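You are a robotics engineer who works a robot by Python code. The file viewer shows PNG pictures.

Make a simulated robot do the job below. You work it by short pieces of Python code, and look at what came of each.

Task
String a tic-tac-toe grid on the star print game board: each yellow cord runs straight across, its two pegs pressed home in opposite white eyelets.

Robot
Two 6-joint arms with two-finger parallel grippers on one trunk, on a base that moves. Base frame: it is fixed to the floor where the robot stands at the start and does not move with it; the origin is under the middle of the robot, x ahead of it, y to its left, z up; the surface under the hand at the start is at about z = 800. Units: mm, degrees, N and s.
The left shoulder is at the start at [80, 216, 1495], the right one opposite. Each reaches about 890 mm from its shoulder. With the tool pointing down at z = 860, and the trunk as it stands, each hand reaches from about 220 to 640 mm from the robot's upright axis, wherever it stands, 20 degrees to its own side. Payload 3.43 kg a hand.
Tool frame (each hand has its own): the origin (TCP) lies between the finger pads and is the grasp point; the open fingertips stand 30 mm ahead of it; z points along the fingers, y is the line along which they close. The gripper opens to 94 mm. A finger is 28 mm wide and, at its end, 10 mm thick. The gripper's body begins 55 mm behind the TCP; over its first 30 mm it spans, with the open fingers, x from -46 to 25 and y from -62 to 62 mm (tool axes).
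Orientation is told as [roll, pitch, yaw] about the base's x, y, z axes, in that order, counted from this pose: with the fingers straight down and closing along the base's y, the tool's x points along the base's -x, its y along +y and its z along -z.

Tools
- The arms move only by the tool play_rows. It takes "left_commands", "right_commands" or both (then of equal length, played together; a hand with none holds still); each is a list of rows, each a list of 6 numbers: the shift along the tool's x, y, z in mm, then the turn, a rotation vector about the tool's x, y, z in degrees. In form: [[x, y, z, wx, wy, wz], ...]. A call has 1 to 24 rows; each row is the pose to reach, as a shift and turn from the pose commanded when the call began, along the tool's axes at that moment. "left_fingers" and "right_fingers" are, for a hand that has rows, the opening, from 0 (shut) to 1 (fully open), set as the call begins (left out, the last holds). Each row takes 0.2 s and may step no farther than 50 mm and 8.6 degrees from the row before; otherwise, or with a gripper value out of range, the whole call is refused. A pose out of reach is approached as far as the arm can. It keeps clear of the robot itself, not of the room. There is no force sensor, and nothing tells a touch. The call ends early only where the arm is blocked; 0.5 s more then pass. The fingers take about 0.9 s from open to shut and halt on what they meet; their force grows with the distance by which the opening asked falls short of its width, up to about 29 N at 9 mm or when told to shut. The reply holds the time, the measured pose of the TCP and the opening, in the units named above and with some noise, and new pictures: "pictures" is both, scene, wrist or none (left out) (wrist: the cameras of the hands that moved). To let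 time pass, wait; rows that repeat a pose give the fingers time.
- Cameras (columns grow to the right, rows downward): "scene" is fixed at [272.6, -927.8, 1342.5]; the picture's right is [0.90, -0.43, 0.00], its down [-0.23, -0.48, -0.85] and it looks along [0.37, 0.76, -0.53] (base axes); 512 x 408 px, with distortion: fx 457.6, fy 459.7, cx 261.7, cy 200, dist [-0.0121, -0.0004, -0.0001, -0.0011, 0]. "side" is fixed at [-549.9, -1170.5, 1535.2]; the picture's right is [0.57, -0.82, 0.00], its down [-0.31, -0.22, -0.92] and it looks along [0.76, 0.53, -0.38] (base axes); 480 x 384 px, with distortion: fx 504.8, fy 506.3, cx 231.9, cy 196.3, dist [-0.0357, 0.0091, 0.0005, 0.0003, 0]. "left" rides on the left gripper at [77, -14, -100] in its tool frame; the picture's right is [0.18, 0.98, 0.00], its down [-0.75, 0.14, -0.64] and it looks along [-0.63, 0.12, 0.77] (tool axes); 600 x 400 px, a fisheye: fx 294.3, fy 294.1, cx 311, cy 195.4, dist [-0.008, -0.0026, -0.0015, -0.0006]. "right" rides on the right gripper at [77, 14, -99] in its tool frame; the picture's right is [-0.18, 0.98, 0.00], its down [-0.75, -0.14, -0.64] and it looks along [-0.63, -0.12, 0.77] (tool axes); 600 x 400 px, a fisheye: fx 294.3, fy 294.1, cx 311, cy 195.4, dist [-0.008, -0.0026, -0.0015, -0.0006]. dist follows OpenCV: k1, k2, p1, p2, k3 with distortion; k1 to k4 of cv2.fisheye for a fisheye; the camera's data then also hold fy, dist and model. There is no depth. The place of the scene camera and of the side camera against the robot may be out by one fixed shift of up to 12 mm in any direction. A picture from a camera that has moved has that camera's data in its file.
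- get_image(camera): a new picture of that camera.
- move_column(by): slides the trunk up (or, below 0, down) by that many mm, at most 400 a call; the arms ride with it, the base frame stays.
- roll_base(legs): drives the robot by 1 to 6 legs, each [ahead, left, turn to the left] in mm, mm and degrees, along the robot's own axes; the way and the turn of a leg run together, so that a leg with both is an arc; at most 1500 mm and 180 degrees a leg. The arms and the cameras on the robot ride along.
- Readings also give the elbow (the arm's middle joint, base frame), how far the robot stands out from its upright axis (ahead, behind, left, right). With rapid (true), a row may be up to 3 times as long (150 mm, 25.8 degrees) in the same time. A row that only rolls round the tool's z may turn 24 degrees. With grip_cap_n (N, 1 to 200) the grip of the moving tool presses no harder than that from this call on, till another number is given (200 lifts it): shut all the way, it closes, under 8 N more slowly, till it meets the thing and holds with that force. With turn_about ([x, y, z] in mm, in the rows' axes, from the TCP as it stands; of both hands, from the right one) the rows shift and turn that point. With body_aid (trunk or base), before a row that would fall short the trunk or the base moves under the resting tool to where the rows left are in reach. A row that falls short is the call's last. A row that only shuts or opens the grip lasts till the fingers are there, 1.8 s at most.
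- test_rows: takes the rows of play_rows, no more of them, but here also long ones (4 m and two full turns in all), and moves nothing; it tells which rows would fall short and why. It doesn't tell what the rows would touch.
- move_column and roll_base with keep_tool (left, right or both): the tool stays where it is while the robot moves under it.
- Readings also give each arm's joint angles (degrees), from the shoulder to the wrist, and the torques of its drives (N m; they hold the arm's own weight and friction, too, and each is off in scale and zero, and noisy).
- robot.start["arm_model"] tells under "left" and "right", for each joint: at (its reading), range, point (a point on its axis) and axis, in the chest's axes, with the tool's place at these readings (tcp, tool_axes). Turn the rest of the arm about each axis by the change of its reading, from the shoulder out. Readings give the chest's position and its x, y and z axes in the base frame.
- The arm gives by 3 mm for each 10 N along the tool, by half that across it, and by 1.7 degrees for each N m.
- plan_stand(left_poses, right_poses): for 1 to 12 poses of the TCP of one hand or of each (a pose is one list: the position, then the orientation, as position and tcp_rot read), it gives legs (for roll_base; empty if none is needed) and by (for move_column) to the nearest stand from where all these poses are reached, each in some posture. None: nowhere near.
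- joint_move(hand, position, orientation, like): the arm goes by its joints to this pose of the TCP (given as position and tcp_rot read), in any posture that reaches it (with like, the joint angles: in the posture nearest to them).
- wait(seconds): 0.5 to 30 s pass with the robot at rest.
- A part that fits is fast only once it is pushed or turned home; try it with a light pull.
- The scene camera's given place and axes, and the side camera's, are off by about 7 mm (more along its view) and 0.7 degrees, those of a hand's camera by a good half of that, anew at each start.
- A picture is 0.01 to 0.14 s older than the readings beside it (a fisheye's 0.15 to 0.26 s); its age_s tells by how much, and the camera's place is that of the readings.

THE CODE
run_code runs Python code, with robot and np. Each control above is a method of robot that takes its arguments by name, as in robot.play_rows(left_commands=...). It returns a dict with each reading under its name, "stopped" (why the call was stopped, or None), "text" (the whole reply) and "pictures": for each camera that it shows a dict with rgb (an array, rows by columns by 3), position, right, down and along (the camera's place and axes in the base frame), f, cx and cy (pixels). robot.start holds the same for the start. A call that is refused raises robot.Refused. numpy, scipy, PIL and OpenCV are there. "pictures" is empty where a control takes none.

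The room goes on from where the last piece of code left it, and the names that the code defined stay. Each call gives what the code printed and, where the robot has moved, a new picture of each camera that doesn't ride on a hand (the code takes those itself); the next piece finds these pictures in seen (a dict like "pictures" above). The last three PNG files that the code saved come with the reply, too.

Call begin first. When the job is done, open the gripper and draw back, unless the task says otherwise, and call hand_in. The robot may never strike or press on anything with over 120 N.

Request:
begin()

```text
The code runs in /workdir/runs/start0.
t: 0.0
left_position: [493.5, 99.0, 1046.7]
left_tcp_rot: [0.0, 0.0, 0.0]
left_width: 94.1
left_joint angles: [-15.7, 14.3, 0.0, 100.2, 0.0, -114.6, 15.7]
left_joint torques: [-1.1, 11.07, -0.6, 6.19, -0.01, -0.06, -0.15]
left_elbow: [198.7, 180.1, 1155.2]
right_position: [467.6, -432.9, 1024.6]
right_tcp_rot: [0.0, 0.1, 0.0]
right_width: 94.3
right_joint angles: [29.4, 15.8, 0.0, 94.5, 0.0, -110.2, -29.4]
right_joint torques: [0.21, 13.88, 0.05, 6.36, -0.11, -0.05, 0.1]
right_elbow: [196.8, -281.3, 1157.2]
trunk travel left (down, up): [-826.0, 14.0]
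robot x, y, heading: [0.8, -1.1, 0.2]
stands out: [542.0, 401.0, 362.0, 496.0]
chest position: [0.4, -0.6, 1494.6]
chest axes: [[1.0, 0.0, -0.0002], [0.0, 1.0, 0.0001], [0.0002, -0.0001, 1.0]]
at 0 s; pictures: scene, side
```

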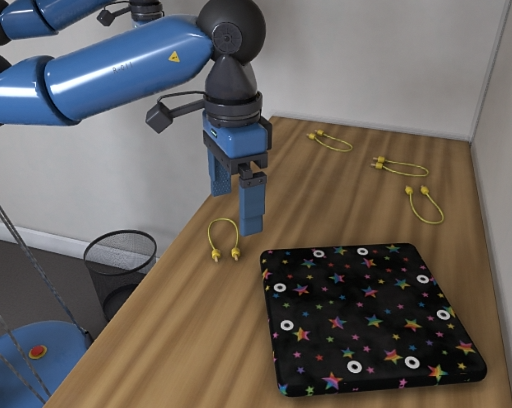

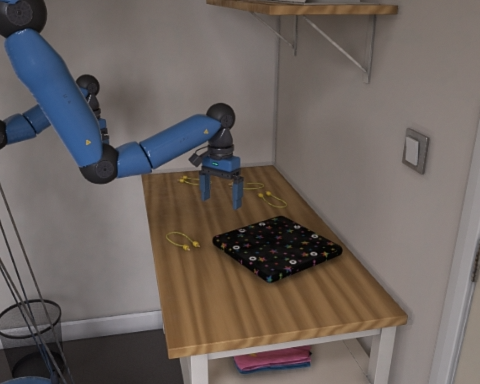

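```python
from PIL import Image
import cv2, time
print(robot.start.keys())
print(robot.start['text'])
print(robot.start['arm_model'])
def save(p,name,s=1,crop=None):
    im=Image.fromarray(p['rgb'] if isinstance(p,dict) else p)
    if crop: im=im.crop(crop)
    if s!=1: im=im.resize((int(im.width*s),int(im.height*s)),Image.BICUBIC)
    im.save(name)
r=robot.get_image(camera='left'); print(r['text']); L=r['pictures']['left']
r=robot.get_image(camera='right'); R=r['pictures']['right']
print({k:v for k,v in L.items() if k!='rgb'})
print({k:v for k,v in R.items() if k!='rgb'})
save(L,'l.png',2);save(R,'r.png',2)
save(robot.start['pictures']['scene'],'s.png',2.5)
```

```text
dict_keys(['stopped', 'text', 't', 'left_position', 'left_tcp_rot', 'left_width', 'left_joint angles', 'left_joint torques', 'left_elbow', 'right_position', 'right_tcp_rot', 'right_width', 'right_joint angles', 'right_joint torques', 'right_elbow', 'trunk travel left (down, up)', 'robot x, y, heading', 'stands out', 'chest position', 'chest axes', 'pictures', 'arm_model'])
t: 0.0
left_position: [493.5, 99.0, 1046.7]
left_tcp_rot: [0.0, 0.0, 0.0]
left_width: 94.1
left_joint angles: [-15.7, 14.3, 0.0, 100.2, 0.0, -114.6, 15.7]
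left_joint torques: [-1.1, 11.07, -0.6, 6.19, -0.01, -0.06, -0.15]
left_elbow: [198.7, 180.1, 1155.2]
right_position: [467.6, -432.9, 1024.6]
right_tcp_rot: [0.0, 0.1, 0.0]
right_width: 94.3
right_joint angles: [29.4, 15.8, 0.0, 94.5, 0.0, -110.2, -29.4]
right_joint torques: [0.21, 13.88, 0.05, 6.36, -0.11, -0.05, 0.1]
right_elbow: [196.8, -281.3, 1157.2]
trunk travel left (down, up): [-826.0, 14.0]
robot x, y, heading: [0.8, -1.1, 0.2]
stands out: [542.0, 401.0, 362.0, 496.0]
chest position: [0.4, -0.6, 1494.6]
chest axes: [[1.0, 0.0, -0.0002], [0.0, 1.0, 0.0001], [0.0002, -0.0001, 1.0]]
{'left': {'at': [-15.74, 14.33, 0.0, 100.25, 0.0, -114.58, 15.73], 'range': [[-107.0, 107.0], [-66.0, 124.0], [0.0, 0.0], [2.0, 147.0], [-164.0, 164.0], [-115.0, 115.0], [-172.0, 172.0]], 'point': [[79.7, 215.7, 102.1], [79.7, 215.7, 0.2], [105.6, 208.4, -105.1], [200.6, 181.7, -341.8], [304.4, 152.4, -333.1], [493.4, 99.2, -243.3], [493.4, 99.2, -313.3]], 'axis': [[-0.0002, 0.0001, 1.0], [-0.2712, -0.9625, 0.0], [0.0, 0.0, 0.0], [-0.2712, -0.9625, 0.0], [-0.8752, 0.2466, -0.4161], [-0.2712, -0.9625, 0.0], [-0.0003, 0.0, 1.0]], 'slides': [False, False, False, False, False, False, False], 'tcp': [493.4, 99.2, -448.3], 'tool_axes': [[-1.0, 0.0, -0.0003], [0.0, 1.0, 0.0], [0.0003, 0.0, -1.0]]}, 'right': {'at': [29.39, 15.76, 0.0, 94.47, 0.0, -110.23, -29.39], 'range': [[-107.0, 107.0], [-66.0, 124.0], [0.0, 0.0], [2.0, 147.0], [-164.0, 164.0], [-115.0, 115.0], [-172.0, 172.0]], 'point': [[79.7, -215.5, 102.1], [79.7, -215.5, 0.2], [105.4, -230.0, -104.4], [196.6, -281.3, -338.5], [290.8, -334.4, -338.1], [467.3, -433.9, -263.3], [467.3, -433.9, -333.3]], 'axis': [[0.0002, -0.0001, -1.0], [-0.4908, -0.8713, 0.0], [0.0, 0.0, 0.0], [-0.4908, -0.8713, 0.0], [0.8175, -0.4605, 0.346], [-0.4908,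 -0.8713, 0.0], [0.0002, -0.0001, -1.0]], 'slides': [False, False, False, False, False, False, False], 'tcp': [467.4, -433.9, -468.3], 'tool_axes': [[-1.0, 0.0, -0.0002], [0.0, 1.0, -0.0001], [0.0002, -0.0001, -1.0]]}}
taken
{'position': array([ 415.4,   84.5, 1144.5]), 'right': array([-1.836e-01,  9.830e-01,  3.000e-04]), 'down': array([0.7537, 0.1406, 0.642 ]), 'along': array([ 0.631 ,  0.1181, -0.7667]), 'f': 294.3, 'cx': 311.0, 'cy': 195.4, 'fy': 294.1, 'dist': array([-0.008 , -0.0026, -0.0015, -0.0006]), 'model': 'fisheye', 'age_s': 0.205}
{'position': array([ 391.5, -420. , 1124.9]), 'right': array([ 0.1833,  0.983 , -0.    ]), 'down': array([ 0.7544, -0.1405,  0.6413]), 'along': array([ 0.6304, -0.1176, -0.7674]), 'f': 294.3, 'cx': 311.0, 'cy': 195.4, 'fy': 294.1, 'dist': array([-0.008 , -0.0026, -0.0015, -0.0006]), 'model': 'fisheye', 'age_s': 0.225}
at 0 s; pictures: l.png, r.png, s.png
```

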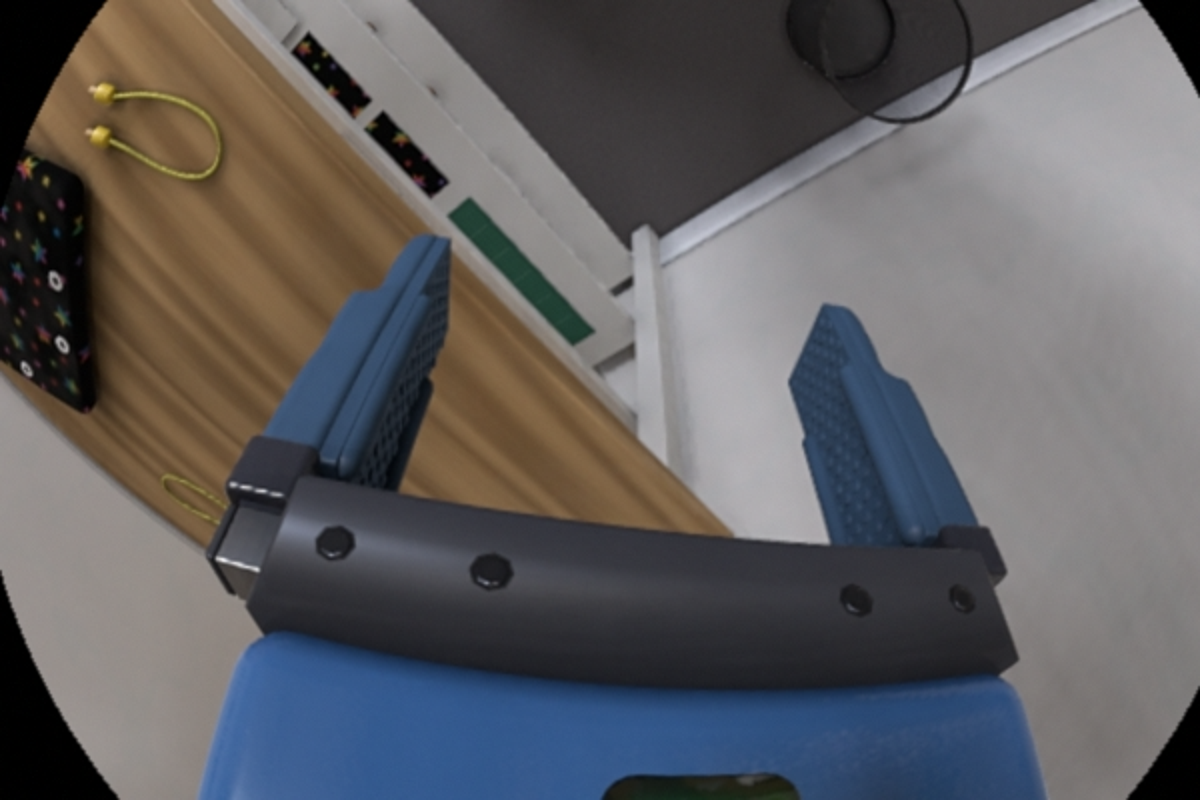

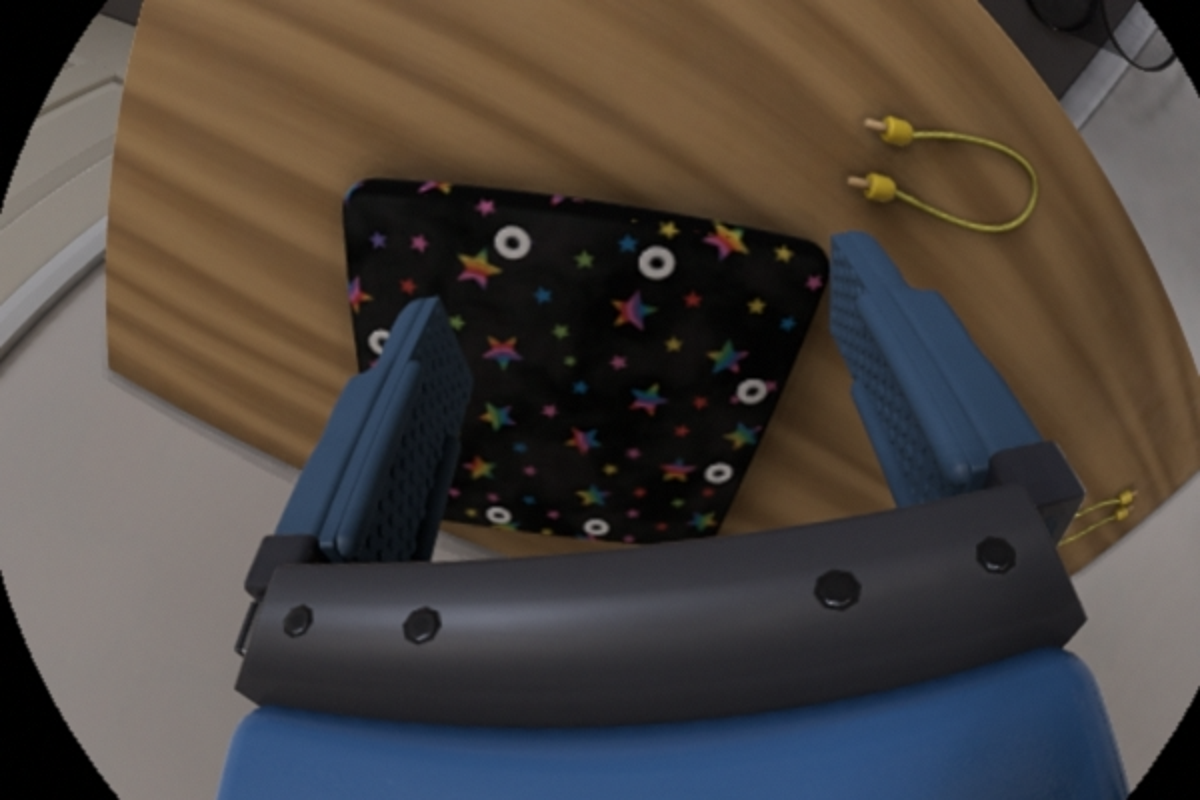

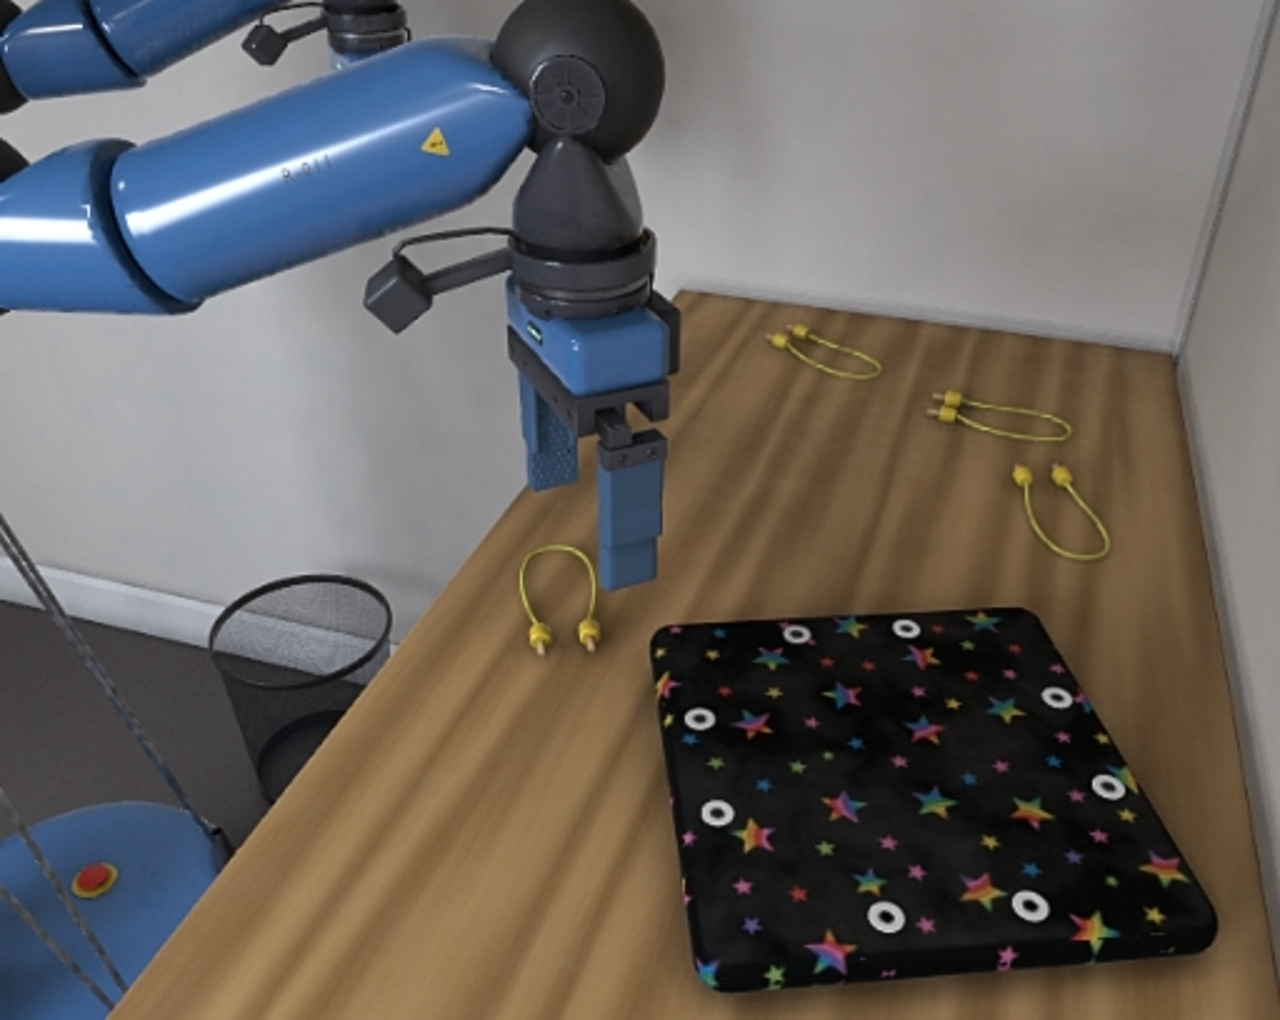

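```python
from scipy.spatial.transform import Rotation as Rot
np.set_printoptions(precision=1,suppress=True,linewidth=150)
def K(p): return np.array([[p['f'],0,p['cx']],[0,p.get('fy',p['f']),p['cy']],[0,0,1.]])
def ray(p,uv):
    uv=np.array(uv,float).reshape(-1,1,2)
    if p.get('model')=='fisheye':
        d=np.array(p['dist']); 
        x=(uv[:,0,0]-p['cx'])/p['f']; y=(uv[:,0,1]-p['cy'])/p['fy']
        td=np.hypot(x,y)+1e-12; th=td.copy()
        for _ in range(20):
            th=td/(1+d[0]*th**2+d[1]*th**4+d[2]*th**6+d[3]*th**8)
        v=np.stack([np.sin(th)*x/td,np.sin(th)*y/td,np.cos(th)],1)
    else:
        n=cv2.undistortPoints(uv,K(p),np.array(p['dist'],float)).reshape(-1,2)
        v=np.c_[n,np.ones(len(n))]
    M=np.array([p['right'],p['down'],p['along']])
    v=v@M
    return v/np.linalg.norm(v,axis=1,keepdims=True)
def onz(p,uv,z):
    v=ray(p,uv); o=np.array(p['position'])
    return o+v*((z-o[2])/v[:,2])[:,None]
def proj(p,P):
    P=np.array(P,float).reshape(-1,3)-np.array(p['position'])
    M=np.array([p['right'],p['down'],p['along']]); c=P@M.T
    d=np.array(p['dist'],float)
    if p.get('model')=='fisheye':
        r=np.hypot(c[:,0],c[:,1])+1e-12; th=np.arctan2(r,c[:,2])
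        td=th*(1+d[0]*th**2+d[1]*th**4+d[2]*th**6+d[3]*th**8)
        return np.c_[p['cx']+p['f']*td*c[:,0]/r,p['cy']+p['fy']*td*c[:,1]/r]
    return cv2.projectPoints(c,np.zeros(3),np.zeros(3),K(p),d)[0].reshape(-1,2)
def tri(obs):
    A=np.zeros((3,3));b=np.zeros(3)
    for p,uv in obs:
        v=ray(p,uv)[0];Q=np.eye(3)-np.outer(v,v);A+=Q;b+=Q@np.array(p['position'])
    X=np.linalg.solve(A,b)
    return X,[np.round(proj(p,X)[0]-np.array(uv),1).tolist() for p,uv in obs]
S=robot.start['pictures']['scene']; SD=robot.start['pictures']['side']
print({k:v for k,v in S.items() if k!='rgb'})
eS=np.array([[700,719],[717,812],[886,917],[1031,906],[1108,787],[1057,697],[906,629],[797,634]])/2.5-0.3
eR={0:[657,262],1:[512,242],4:[498,515],5:[596,527],6:[719,473],7:[752,391]}
for k,v in eR.items(): print(k,tri([(S,eS[k]),(R,np.array(v)/2-.25)]))
print(onz(S,eS,825))
print('pegs',tri([(S,[540/2.5,635/2.5]),(R,[898/2,130/2]),(L,[103/2,94/2])]),tri([(S,[589/2.5,631/2.5]),(R,[880/2,187/2]),(L,[100/2,137/2])]))
print(onz(S,np.array([[540,635],[589,631],[778,340],[799,331],[953,399],[947,414],[1022,475],[1062,476]])/2.5,808))
print('table',onz(S,np.array([[683,291],[1175,356],[1250,1000],[110,1015]])/2.5,800))
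print('table',onz(SD,np.array([[142,174],[274,166],[407,316],[168,348]]),800))
print('board',onz(S,np.array([[650,628],[1030,605],[1220,925],[697,975]])/2.5,825))
save(SD,'sd.png',2.5)
```

```text
{'position': array([ 272.6, -927.8, 1342.5]), 'right': array([ 0.9, -0.4,  0. ]), 'down': array([-0.2, -0.5, -0.8]), 'along': array([ 0.4,  0.8, -0.5]), 'f': 457.6, 'cx': 261.7, 'cy': 200.0, 'fy': 459.7, 'dist': array([-0., -0., -0., -0.,  0.]), 'model': 'radial', 'age_s': 0.09}
0 (array([ 548.2, -429.3,  816.4]), [[1.4, -1.1], [-0.4, -2.5]])
1 (array([ 518.2, -508.3,  819.3]), [[1.4, -1.0], [-0.3, -2.2]])
4 (array([ 748.1, -594.1,  820.9]), [[1.9, -3.0], [-0.9, -3.1]])
5 (array([ 777.2, -516.4,  820.7]), [[1.5, -2.8], [-1.0, -3.1]])
6 (array([ 730.4, -409.3,  818.7]), [[1.5, -2.6], [-1.1, -3.4]])
7 (array([ 654.3, -380. ,  817.7]), [[1.4, -1.9], [-0.9, -3.0]])
[[ 540.4 -438.7  825. ]
 [ 512.7 -513.6  825. ]
 [ 559.7 -618.9  825. ]
 [ 635.2 -647.6  825. ]
 [ 737.2 -600.1  825. ]
 [ 765.7 -524.   825. ]
 [ 717.9 -420.5  825. ]
 [ 643.8 -391.1  825. ]]
pegs (array([ 487.1, -282.4,  806.1]), [[-0.4, -2.9], [-4.7, -1.8], [1.3, 0.2]]) (array([ 522.3, -293.5,  805.3]), [[-0.4, -2.7], [-4.3, -2.3], [1.1, 0.6]])
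[[ 484.1 -292.9  808. ]
 [ 518.6 -304.3  808. ]
 [ 913.7   82.9  808. ]
 [ 948.2   93.9  808. ]
 [1000.4 -119.4  808. ]
 [ 974.4 -143.1  808. ]
 [ 961.9 -268.   808. ]
 [ 993.7 -285.3  808. ]]
table [[ 892.   277.1  800. ]
 [1302.5 -130.7  800. ]
 [ 716.5 -732.3  800. ]
 [ 173.3 -479.7  800. ]]
table [[ 885.7  302.3  800. ]
 [1297.3 -105.7  800. ]
 [ 526.5 -936.4  800. ]
 [ 106.1 -538.6  800. ]]
board [[ 551.8 -340.1  825. ]
 [ 818.1 -438.4  825. ]
 [ 718.5 -702.4  825. ]
 [ 451.6 -606.5  825. ]]
at 0 s; pictures: sd.png
```

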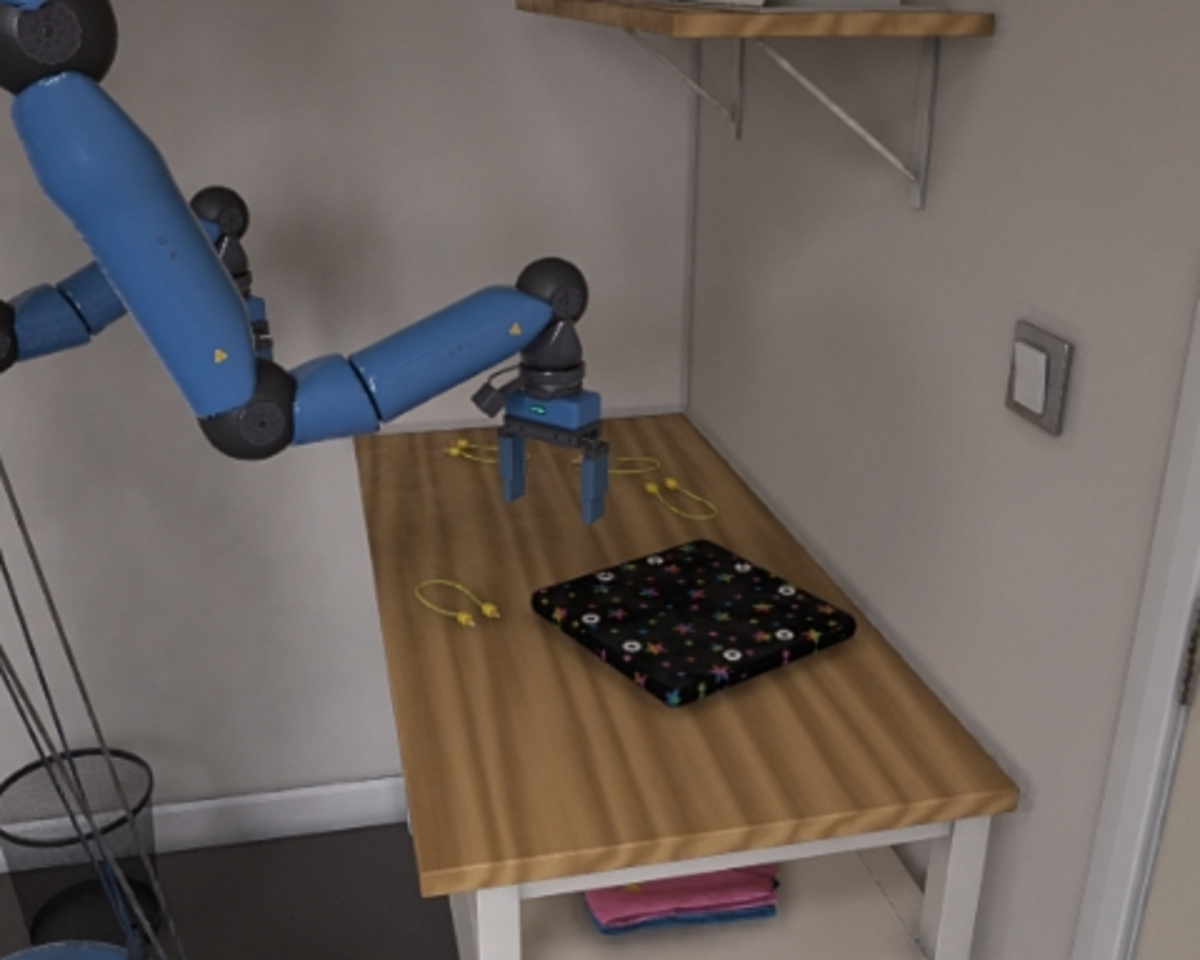

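```python
R0=np.diag([-1.,1,-1])
def rpy2R(r): return Rot.from_euler('xyz',r,degrees=True).as_matrix()@R0
def R2rpy(Rm): return Rot.from_matrix(Rm@R0).as_euler('xyz',degrees=True)
last=robot.start
def meas(h,r=None):
    r=r or last
    return np.array(r[h+'_position'],float),rpy2R(r[h+'_tcp_rot'])
cmd={h:meas(h) for h in('left','right')}
def sync(hs=('left','right')):
    for h in hs: cmd[h]=meas(h)
def relrow(c,P,Rm):
    return list(c[1].T@(np.array(P)-c[0]))+list(Rot.from_matrix(c[1].T@Rm).as_rotvec(degrees=True))
def interp(a,b,n):
    rv=Rot.from_matrix(a[1].T@b[1]).as_rotvec()
    return [(a[0]+(b[0]-a[0])*t,a[1]@Rot.from_rotvec(rv*t).as_matrix()) for t in np.arange(1,n+1)/n]
def nsteps(a,b,v,w):
    return max(1,int(np.ceil(max(np.linalg.norm(b[0]-a[0])/v,np.degrees(Rot.from_matrix(a[1].T@b[1]).magnitude())/w))))
def play(paths,fing={},**kw):
    global last
    n=max(len(p) for p in paths.values())
    paths={h:list(p)+[p[-1]]*(n-len(p)) for h,p in paths.items()}
    for i in range(0,n,24):
        a={}
        for h,p in paths.items():
            a[h+'_commands']=[[float(x) for x in relrow(cmd[h],*q)] for q in p[i:i+24]]
            if h in fing and fing[h] is not None: a[h+'_fingers']=float(fing[h])
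        last=robot.play_rows(**a,**kw)
        for h,p in paths.items(): cmd[h]=p[i:i+24][-1]
        if last['stopped']:
            print('STOPPED',last['stopped']); sync(paths.keys()); return False
    return True
def move(h,P=None,Rm=None,v=35,w=7,f=None,**kw):
    b=(cmd[h][0] if P is None else np.array(P,float),cmd[h][1] if Rm is None else Rm)
    return play({h:interp(cmd[h],b,nsteps(cmd[h],b,v,w))},{h:f},**kw)
def grip(h,mm,**kw):
    return play({h:[cmd[h]]},{h:min(1,max(0,mm/94.))},**kw)
def st(h):
    P,Rm=meas(h)
    print(h,P,np.array(last[h+'_tcp_rot']),'err',P-cmd[h][0],Rot.from_matrix(Rm@cmd[h][1].T).as_rotvec(degrees=True),'w',last[h+'_width'],'q',np.array(last[h+'_joint angles']),'t',last['t'])
shots=[]
def shot(h,wait=0.5):
    global last
    if wait: last=robot.wait(seconds=wait)
    r=robot.get_image(camera=h); p=r['pictures'][h]
    if h in('left','right'):
        p['tcp']=meas(h); p['cmd']=cmd[h]; p['w']=last[h+'_width']
    p['cam']=h; p['id']=len(shots); shots.append(p); return p
move('right',[500,-290,890],rpy2R([0,0,-20]))
st('right'); print(last['text'])
p=shot('right'); save(p,'r.png',2); print(p['position'],p['tcp'][1].T@(p['position']-p['tcp'][0]))
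```

```text
right [ 501.4 -290.7  891. ] [ -0.3  -0.2 -19.9] err [ 1.4 -0.7  1. ] [-0.4 -0.1  0.1] w 94.3 q [  9.9  12.    0.   75.3  -0.2 -87.1  10. ] t 1.9
t: 1.9
left_position: [493.7, 98.9, 1046.5]
left_tcp_rot: [0.0, 0.0, 0.0]
left_width: 94.1
left_joint angles: [-15.7, 14.4, 0.0, 100.1, 0.0, -114.5, 15.7]
left_joint torques: [-1.24, 11.17, -0.37, 5.92, -0.05, -0.07, -0.02]
left_elbow: [198.7, 180.1, 1155.2]
right_position: [501.4, -290.7, 891.0]
right_tcp_rot: [-0.3, -0.2, -19.9]
right_width: 94.3
right_joint angles: [9.9, 12.0, 0.0, 75.3, -0.2, -87.1, 10.0]
right_joint torques: [0.42, 12.33, 0.25, 6.74, 0.04, -0.15, 0.04]
right_elbow: [189.4, -235.3, 1148.2]
right joints allow a turn about the tool's z of: [160.0, -180.0]
trunk travel left (down, up): [-826.0, 14.0]
robot x, y, heading: [0.8, -1.1, 0.2]
stands out: [550.0, 401.0, 362.0, 379.0]
chest position: [0.3, -0.7, 1494.6]
chest axes: [[1.0, 0.0, -0.0001], [0.0, 1.0, 0.0001], [0.0001, -0.0001, 1.0]]
[ 434.4 -250.6  990.2] [ 76.4  14.5 -99.9]
at 2 s; pictures: scene, side, r.png
```

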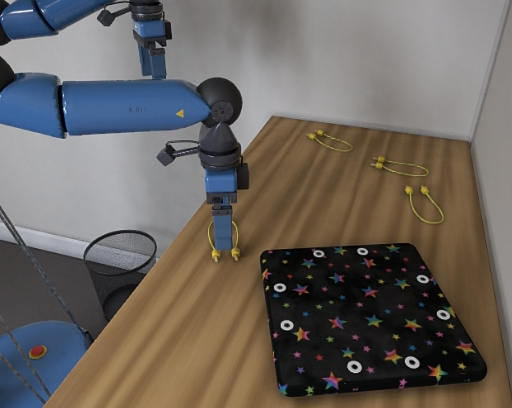

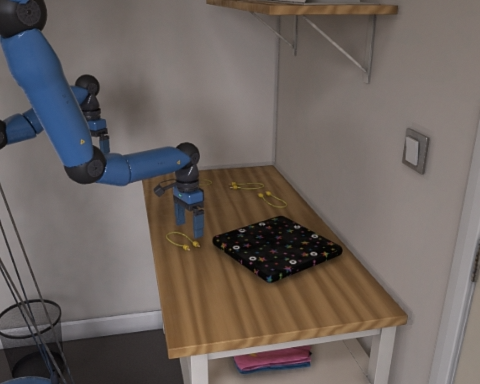

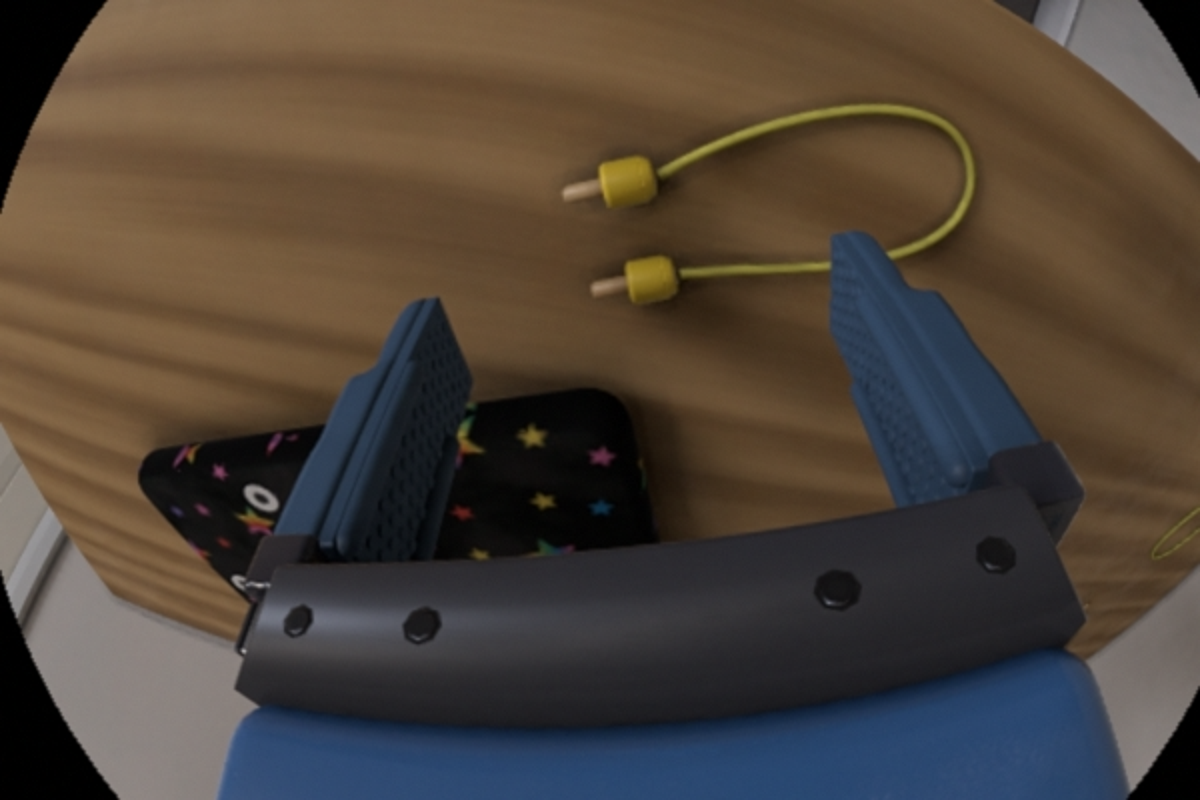

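```python
p0=p
pts=np.array([[563,194],[600,186],[657,177],[627,157],[631,207],[591,290],[627,284],[678,275],[650,256],[654,303]])/2-.25
X=onz(p,pts,808);print(X)
print([np.linalg.norm(X[a]-X[b]) for a,b in[(0,1),(1,2),(3,4),(5,6),(6,7),(8,9)]])
c=np.array([[657,177],[700,153],[750,132],[800,117],[850,110],[900,111],[935,120],[960,142],[970,175],[965,205],[940,235],[895,254],[830,266],[760,270],[678,275]])/2-.25
X=onz(p,c,803);print(np.linalg.norm(np.diff(X,axis=0),axis=1).sum())
save(p,'a.png',8,(270,60,370,165))
views=[]
for P,rpy in [([470,-300,880],[0,0,-100]),([520,-330,885],[0,0,60])]:
    move('right',P,rpy2R(rpy),w=8); p=shot('right'); st('right'); views.append(p)
save(views[0],'b.png',2);save(views[1],'c.png',2)
```

```text
[[ 484.4 -303.   808. ]
 [ 488.3 -291.2  808. ]
 [ 494.8 -273.8  808. ]
 [ 484.  -278.6  808. ]
 [ 499.9 -286.4  808. ]
 [ 520.4 -314.8  808. ]
 [ 524.8 -302.4  808. ]
 [ 530.6 -285.   808. ]
 [ 519.1 -289.9  808. ]
 [ 536.6 -298.   808. ]]
[np.float64(12.436519526932091), np.float64(18.65033069181758), np.float64(17.620355826330915), np.float64(13.085787191487267), np.float64(18.35413915141382), np.float64(19.28584172143778)]
262.22785828721373
right [ 470.6 -300.9  880.5] [   0.1    0.  -100.1] err [ 0.6 -0.9  0.5] [-0.  -0.1 -0.1] w 94.3 q [ 12.4   7.6   0.   79.3   0.1 -86.8  87.7] t 5.4
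right [ 520.2 -331.8  885.3] [ 0.1  0.  60. ] err [ 0.2 -1.8  0.3] [ 0.1  0.1 -0. ] w 94.3 q [ 14.7  17.4   0.   66.8   0.  -84.3 -74.7] t 10.3
at 10 s; pictures: scene, side, a.png, b.png, c.png
```

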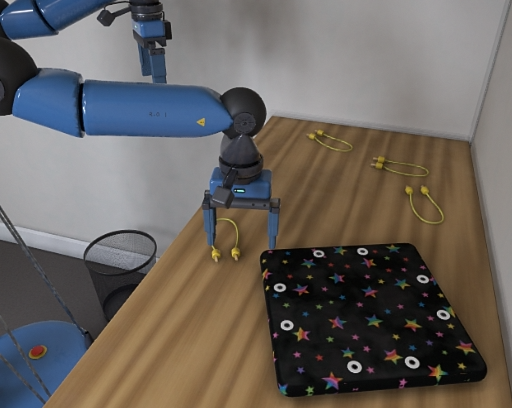

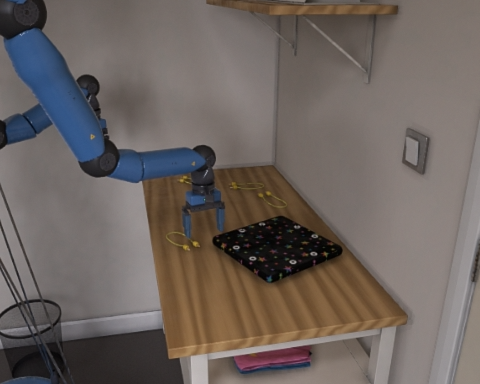

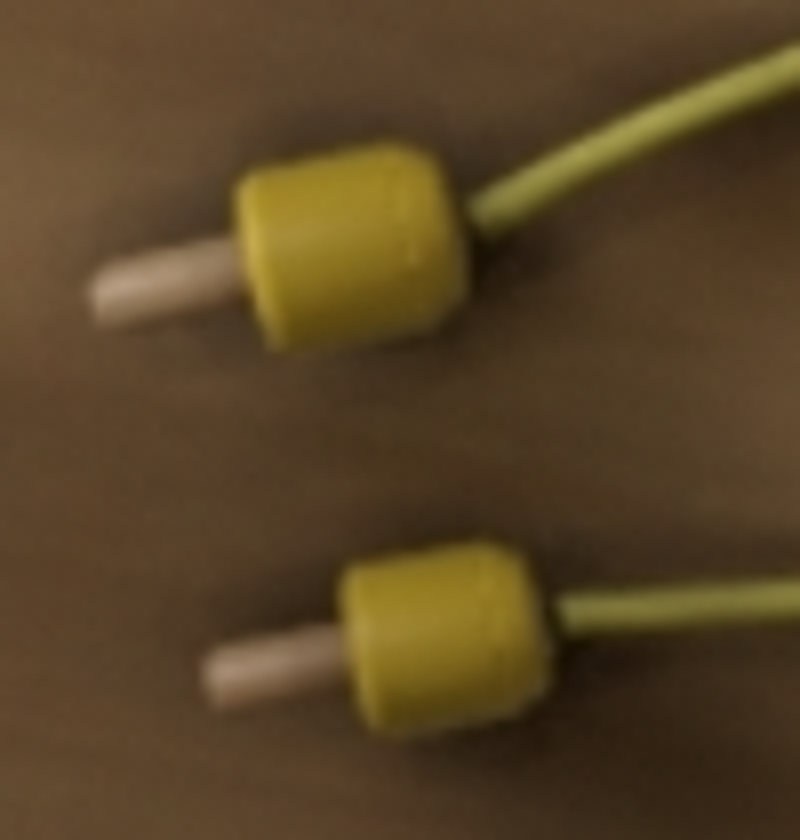

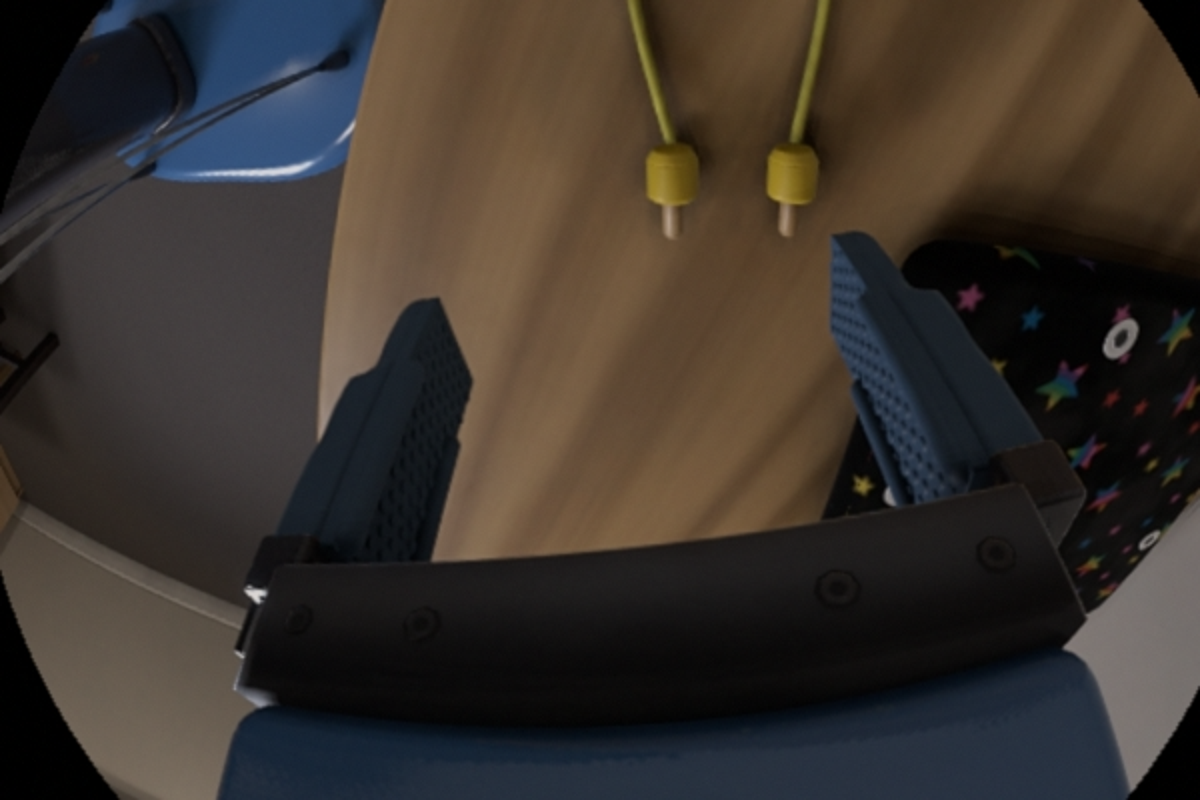

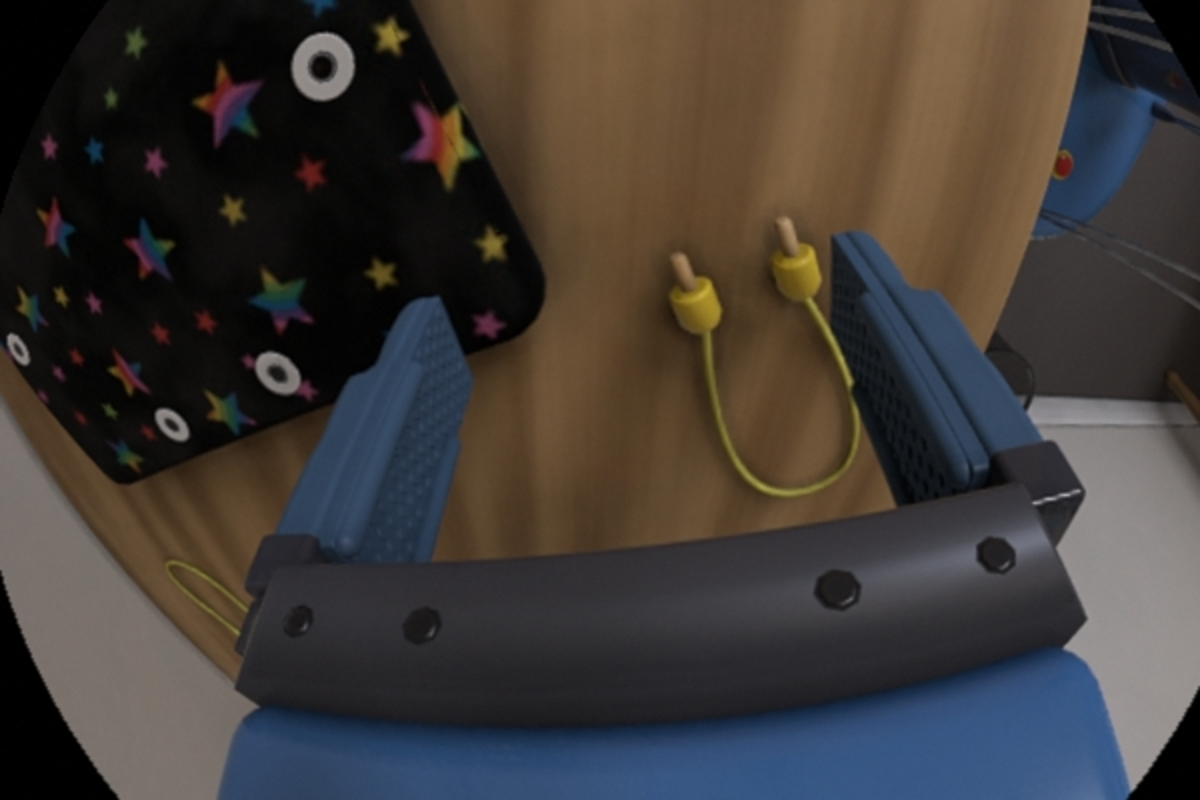

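```python
move('left',[470,150,1010],rpy2R([0,0,-150]),w=8); st('left')
pb=shot('left'); save(pb,'a.png',2)
# finger outline in tool frame from own camera
def intool(p):
    P,Rm=p['tcp']; q=dict(p)
    q['position']=Rm.T@(p['position']-P)
    for k in('right','down','along'): q[k]=Rm.T@p[k]
    return q
q=intool(views[0])
def ony(q,uv,y):
    v=ray(q,uv);o=q['position'];return o+v*((y-o[1])/v[:,1])[:,None]
print(ony(q,np.array([[438,298],[472,381],[460,432],[461,441],[432,560],[419,365],[352,550]])/2-.25,-47))
print(ony(q,np.array([[833,235],[831,325],[853,376],[852,385],[895,505],[857,290],[950,480]])/2-.25,47))
save(views[0],'b.png',6,(120,130,260,300)); save(views[1],'c.png',6,(400,100,540,270))
```

```text
left [ 469.9  150.2 1008.4] [  -0.1    0.1 -150.1] err [-0.1  0.2 -1.6] [ 0.1 -0.  -0.1] w 94.1 q [  -9.7    7.6    0.   102.4   -0.1 -109.9 -140.5] t 14.4
[[ 11.3 -47.   29.6]
 [-17.  -47.   29.2]
 [-18.5 -47.    9.5]
 [-20.2 -47.    7.8]
 [-20.9 -47.  -29.8]
 [  7.3 -47.    5.6]
 [  6.3 -47.  -46.5]]
[[ 25.4  47.    1.6]
 [  3.4  47.    2.3]
 [  2.1  47.  -13.9]
 [ -0.4  47.  -13.8]
 [ -3.6  47.  -42.3]
 [ 21.4  47.  -13.2]
 [ 18.4  47.  -55.9]]
at 15 s; pictures: scene, side, a.png, b.png, c.png
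```

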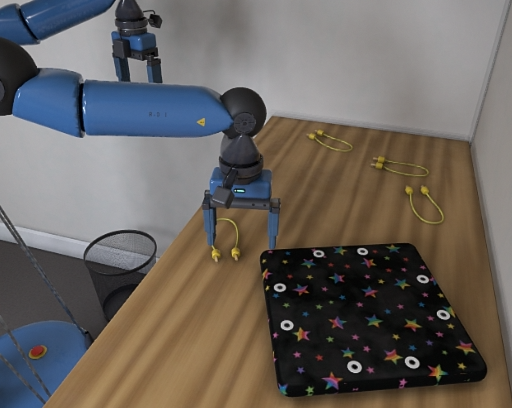

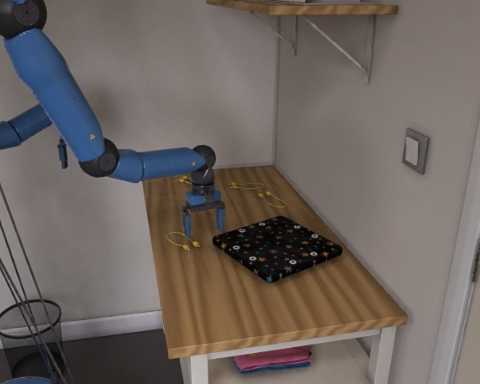

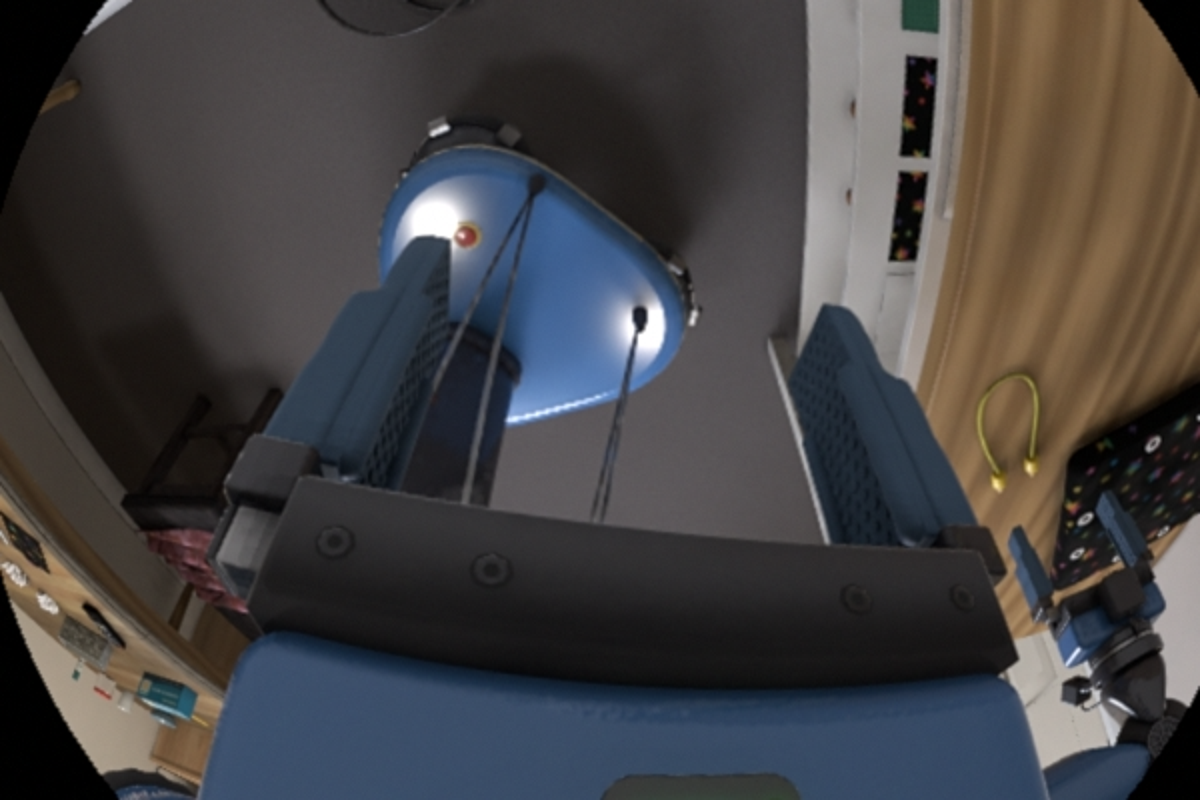

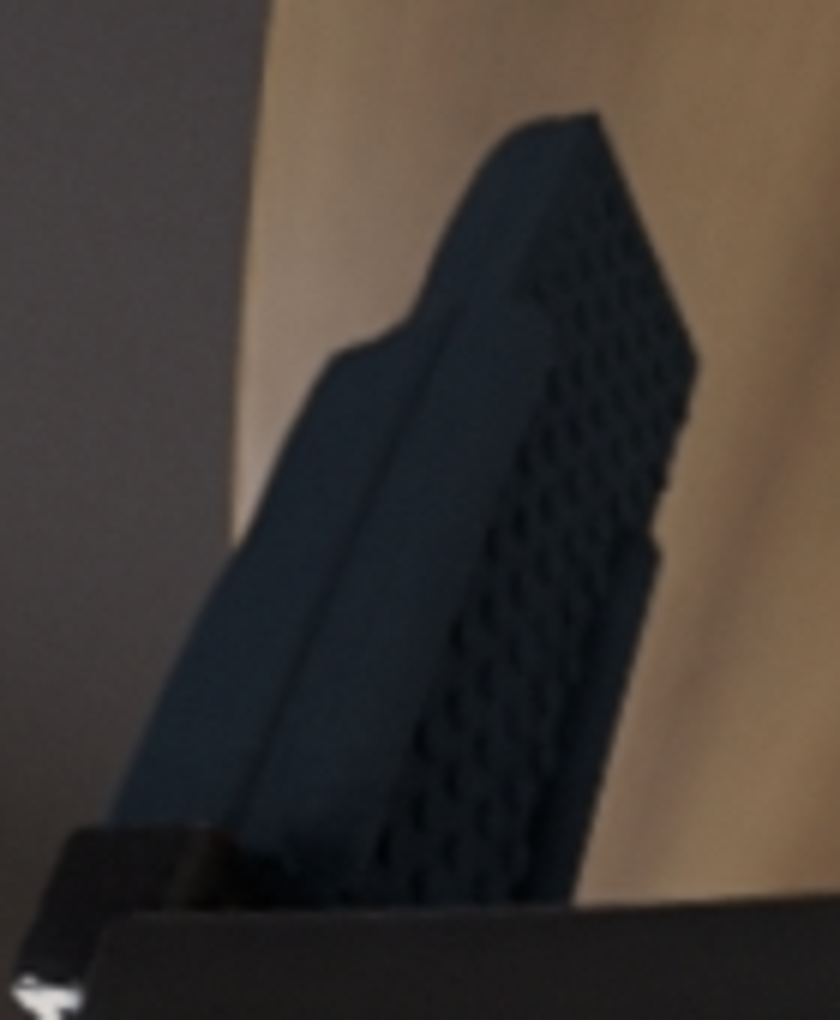

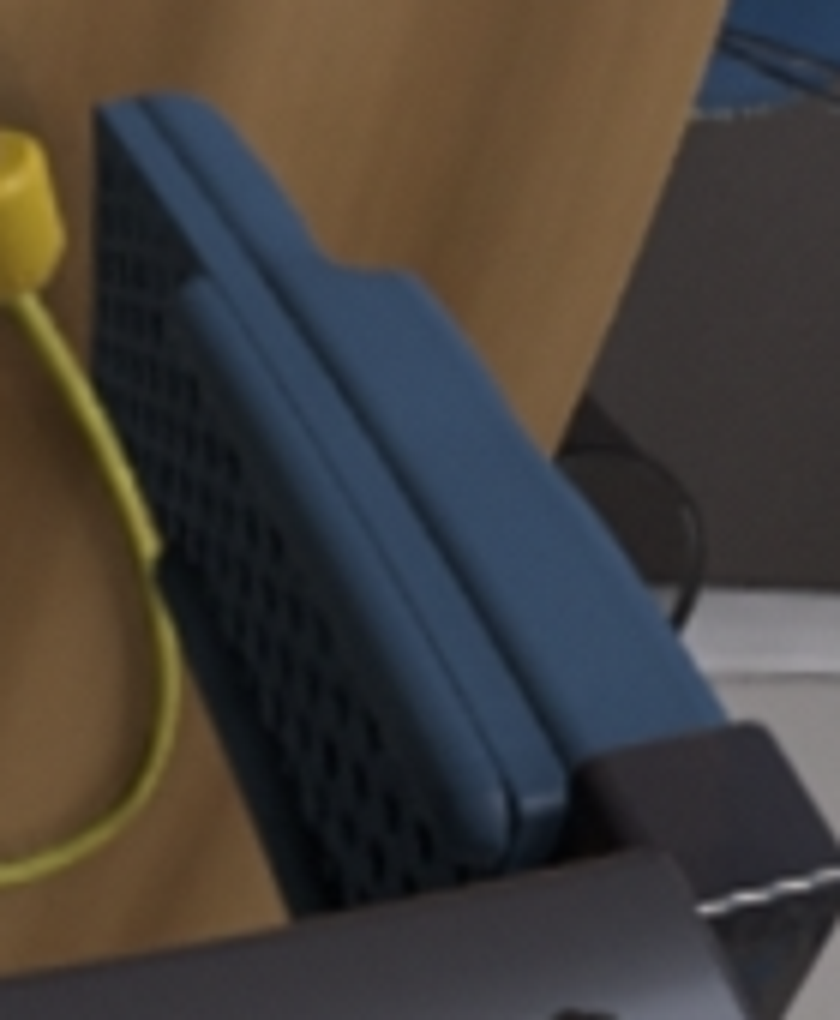

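```python
print('wheel',onz(pb,np.array([[432,122],[450,118],[515,128],[402,175],[665,255],[690,275],[700,315]])/2,80))
print('shell',onz(pb,np.array([[380,250],[400,185],[440,150],[480,143],[540,163],[620,218],[675,275],[688,320],[660,370],[600,403],[510,425]])/2,170))
print('leg',onz(pb,np.array([[768,340],[795,337]])/2,0))
n_=np.array([0.733,-0.68]);t_=np.array([0.68,0.733])
E=onz(pb,np.array([[975,0],[965,150],[945,280],[920,380]])/2,800);print(E,E[:,:2]@n_)
E=onz(views[0],np.array([[384,0],[345,170],[325,310],[317,440]])/2,800);print(E,E[:,:2]@n_)
np.set_printoptions(precision=2,suppress=True,linewidth=150)
for i in range(5):
    p=shot('right'); q=intool(p); print(p['tcp'][0],p['position'],q['position'],q['along']*100,last['right_joint angles'],last['right_width'])
r=robot.get_image(camera='right');print(r.keys(),r['pictures']['right']['position'])
```

```text
wheel [[ 133.5  309.6   80. ]
 [ 159.3  286.1   80. ]
 [ 214.   179.3   80. ]
 [  11.4  301.8   80. ]
 [ 193.3 -195.6   80. ]
 [ 193.4 -263.1   80. ]
 [ 139.4 -344.8   80. ]]
shell [[ -97.3  254.1  170. ]
 [  38.4  286.3  170. ]
 [ 134.8  261.2  170. ]
 [ 185.4  212.4  170. ]
 [ 217.9  111.9  170. ]
 [ 225.1  -54.3  170. ]
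 [ 204.7 -202.1  170. ]
 [ 150.2 -287.7  170. ]
 [  27.  -328.8  170. ]
 [-119.7 -292.5  170. ]
 [-299.4 -181.9  170. ]]
leg [[ 167.2 -556.8    0. ]
 [ 216.8 -599.7    0. ]]
[[ 666.4   67.9  800. ]
 [ 603.8    0.8  800. ]
 [ 542.6  -65.1  800. ]
 [ 483.5 -125.3  800. ]] [442.3 442.  442.  439.6]
[[ 432.9 -200.7  800. ]
 [ 392.7 -244.6  800. ]
 [ 351.5 -288.5  800. ]
 [ 298.4 -345.3  800. ]] [453.8 454.2 453.8 453.5]
[ 520.3 -331.8  885.3] [ 469.5 -391.8  985.2] [ 77.36  14.17 -99.88] [-63.13 -11.79  76.65] [14.7, 17.4, 0.0, 66.8, 0.0, -84.3, -74.7] 94.3
[ 520.3 -331.8  885.3] [ 469.5 -391.8  985.3] [ 77.36  14.17 -99.98] [-63.13 -11.8   76.65] [14.7, 17.4, 0.0, 66.8, 0.0, -84.3, -74.7] 94.3
[ 520.3 -331.8  885.3] [ 469.5 -391.8  985.3] [ 77.36  14.17 -99.98] [-63.13 -11.79  76.65] [14.7, 17.4, 0.0, 66.8, 0.0, -84.3, -74.7] 94.3
[ 520.3 -331.8  885.3] [ 469.5 -391.8  985.2] [ 77.36  14.17 -99.88] [-63.13 -11.79  76.65] [14.7, 17.4, 0.0, 66.8, 0.0, -84.3, -74.7] 94.3
[ 520.3 -331.8  885.3] [ 469.5 -391.8  985.2] [ 77.36  14.17 -99.88] [-63.13 -11.79  76.65] [14.7, 17.4, 0.0, 66.8, 0.0, -84.3, -74.7] 94.3
dict_keys(['stopped', 'text', 'taken', 'pictures']) [ 469.5 -391.8  985.2]
at 17 s; pictures: scene, side
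```

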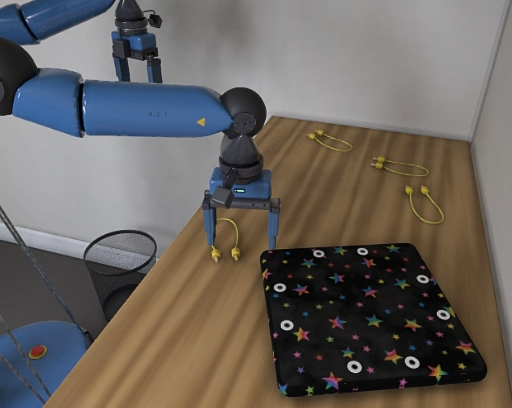

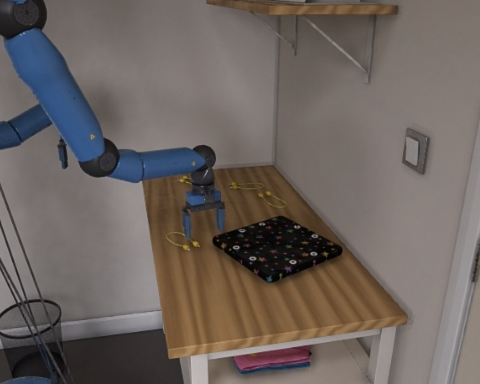

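```python
from scipy.optimize import least_squares
AM=robot.start['arm_model']
def chest(r=None):
    r=r or last
    return np.array(r['chest position']),np.array(r['chest axes']).T
def rotm(a,deg):
    a=np.array(a,float);a/=np.linalg.norm(a);t=np.radians(deg);Kx=np.array([[0,-a[2],a[1]],[a[2],0,-a[0]],[-a[1],a[0],0]])
    return np.eye(3)+np.sin(t)*Kx+(1-np.cos(t))*Kx@Kx
JI=[0,1,3,4,5,6]
def fk(h,q,ch=None):
    m=AM[h];c,C=ch or chest();Rm=C.copy();T=c.copy();pts=[]
    for j in JI:
        pt=np.array(m['point'][j]);pts.append(Rm@pt+T)
        Q=rotm(m['axis'][j],q[j]-m['at'][j]);T=T+Rm@(pt-Q@pt);Rm=Rm@Q
    return Rm@np.array(m['tcp'])+T,Rm@np.array(m['tool_axes']).T,pts
def ik(h,P,Rm,q0=None,ch=None):
    m=AM[h];q0=np.array(last[h+'_joint angles'] if q0 is None else q0,float)
    lo=np.array([m['range'][j][0] for j in JI]);hi=np.array([m['range'][j][1] for j in JI])
    def full(x): q=np.zeros(7);q[JI]=x;return q
    def f(x):
        a,b,_=fk(h,full(x),ch);return np.r_[a-P,(b-Rm).ravel()*150]
    s=least_squares(f,np.clip(q0[JI],lo+.01,hi-.01),bounds=(lo,hi),max_nfev=60)
    return full(s.x),np.linalg.norm(s.fun)
print(fk('right',last['right_joint angles'])[0],last['right_position'])
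def TR(yaw,tilt):
    # tool pointing toward heading yaw, leaning tilt deg from straight down, camera on the trailing (low) side for tilt>0 -> see check below
    return rpy2R([0,-tilt,yaw])
print(TR(0,30))
cal=[]
for P,Rm in [([540,-440,900],TR(-20,0)),([590,-480,930],TR(-20,15)),([560,-450,900],TR(-100,0)),([600,-430,940],TR(-110,20)),([540,-480,900],TR(-60,-15))]:
    print(ik('right',np.array(P),Rm))
```

```text
[ 520.74 -331.78  886.17] [520.3, -331.8, 885.3]
[[-0.87  0.    0.5 ]
 [ 0.    1.    0.  ]
 [-0.5   0.   -0.87]]
(array([ 25.95,  28.23,   0.  ,  52.42,   0.01, -80.66,  -5.95]), np.float64(8.902848504997232e-06))
(array([ 28.1 ,  29.22,   0.  ,  55.04,   2.24, -69.41,  -8.61]), np.float64(8.911934253407289e-06))
(array([ 25.96,  34.09,   0.  ,  42.35,   0.01, -76.44,  74.03]), np.float64(8.752728488629018e-06))
(array([ 15.21,  40.57,   0.  ,  35.76, -20.33, -78.79,  99.22]), np.float64(8.926117990821824e-06))
(array([ 32.44,  49.4 ,   0.  ,  12.47,   7.08, -73.22,  24.95]), np.float64(11.895556610996366))
at 17 s; pictures: none, as the robot has not moved
```

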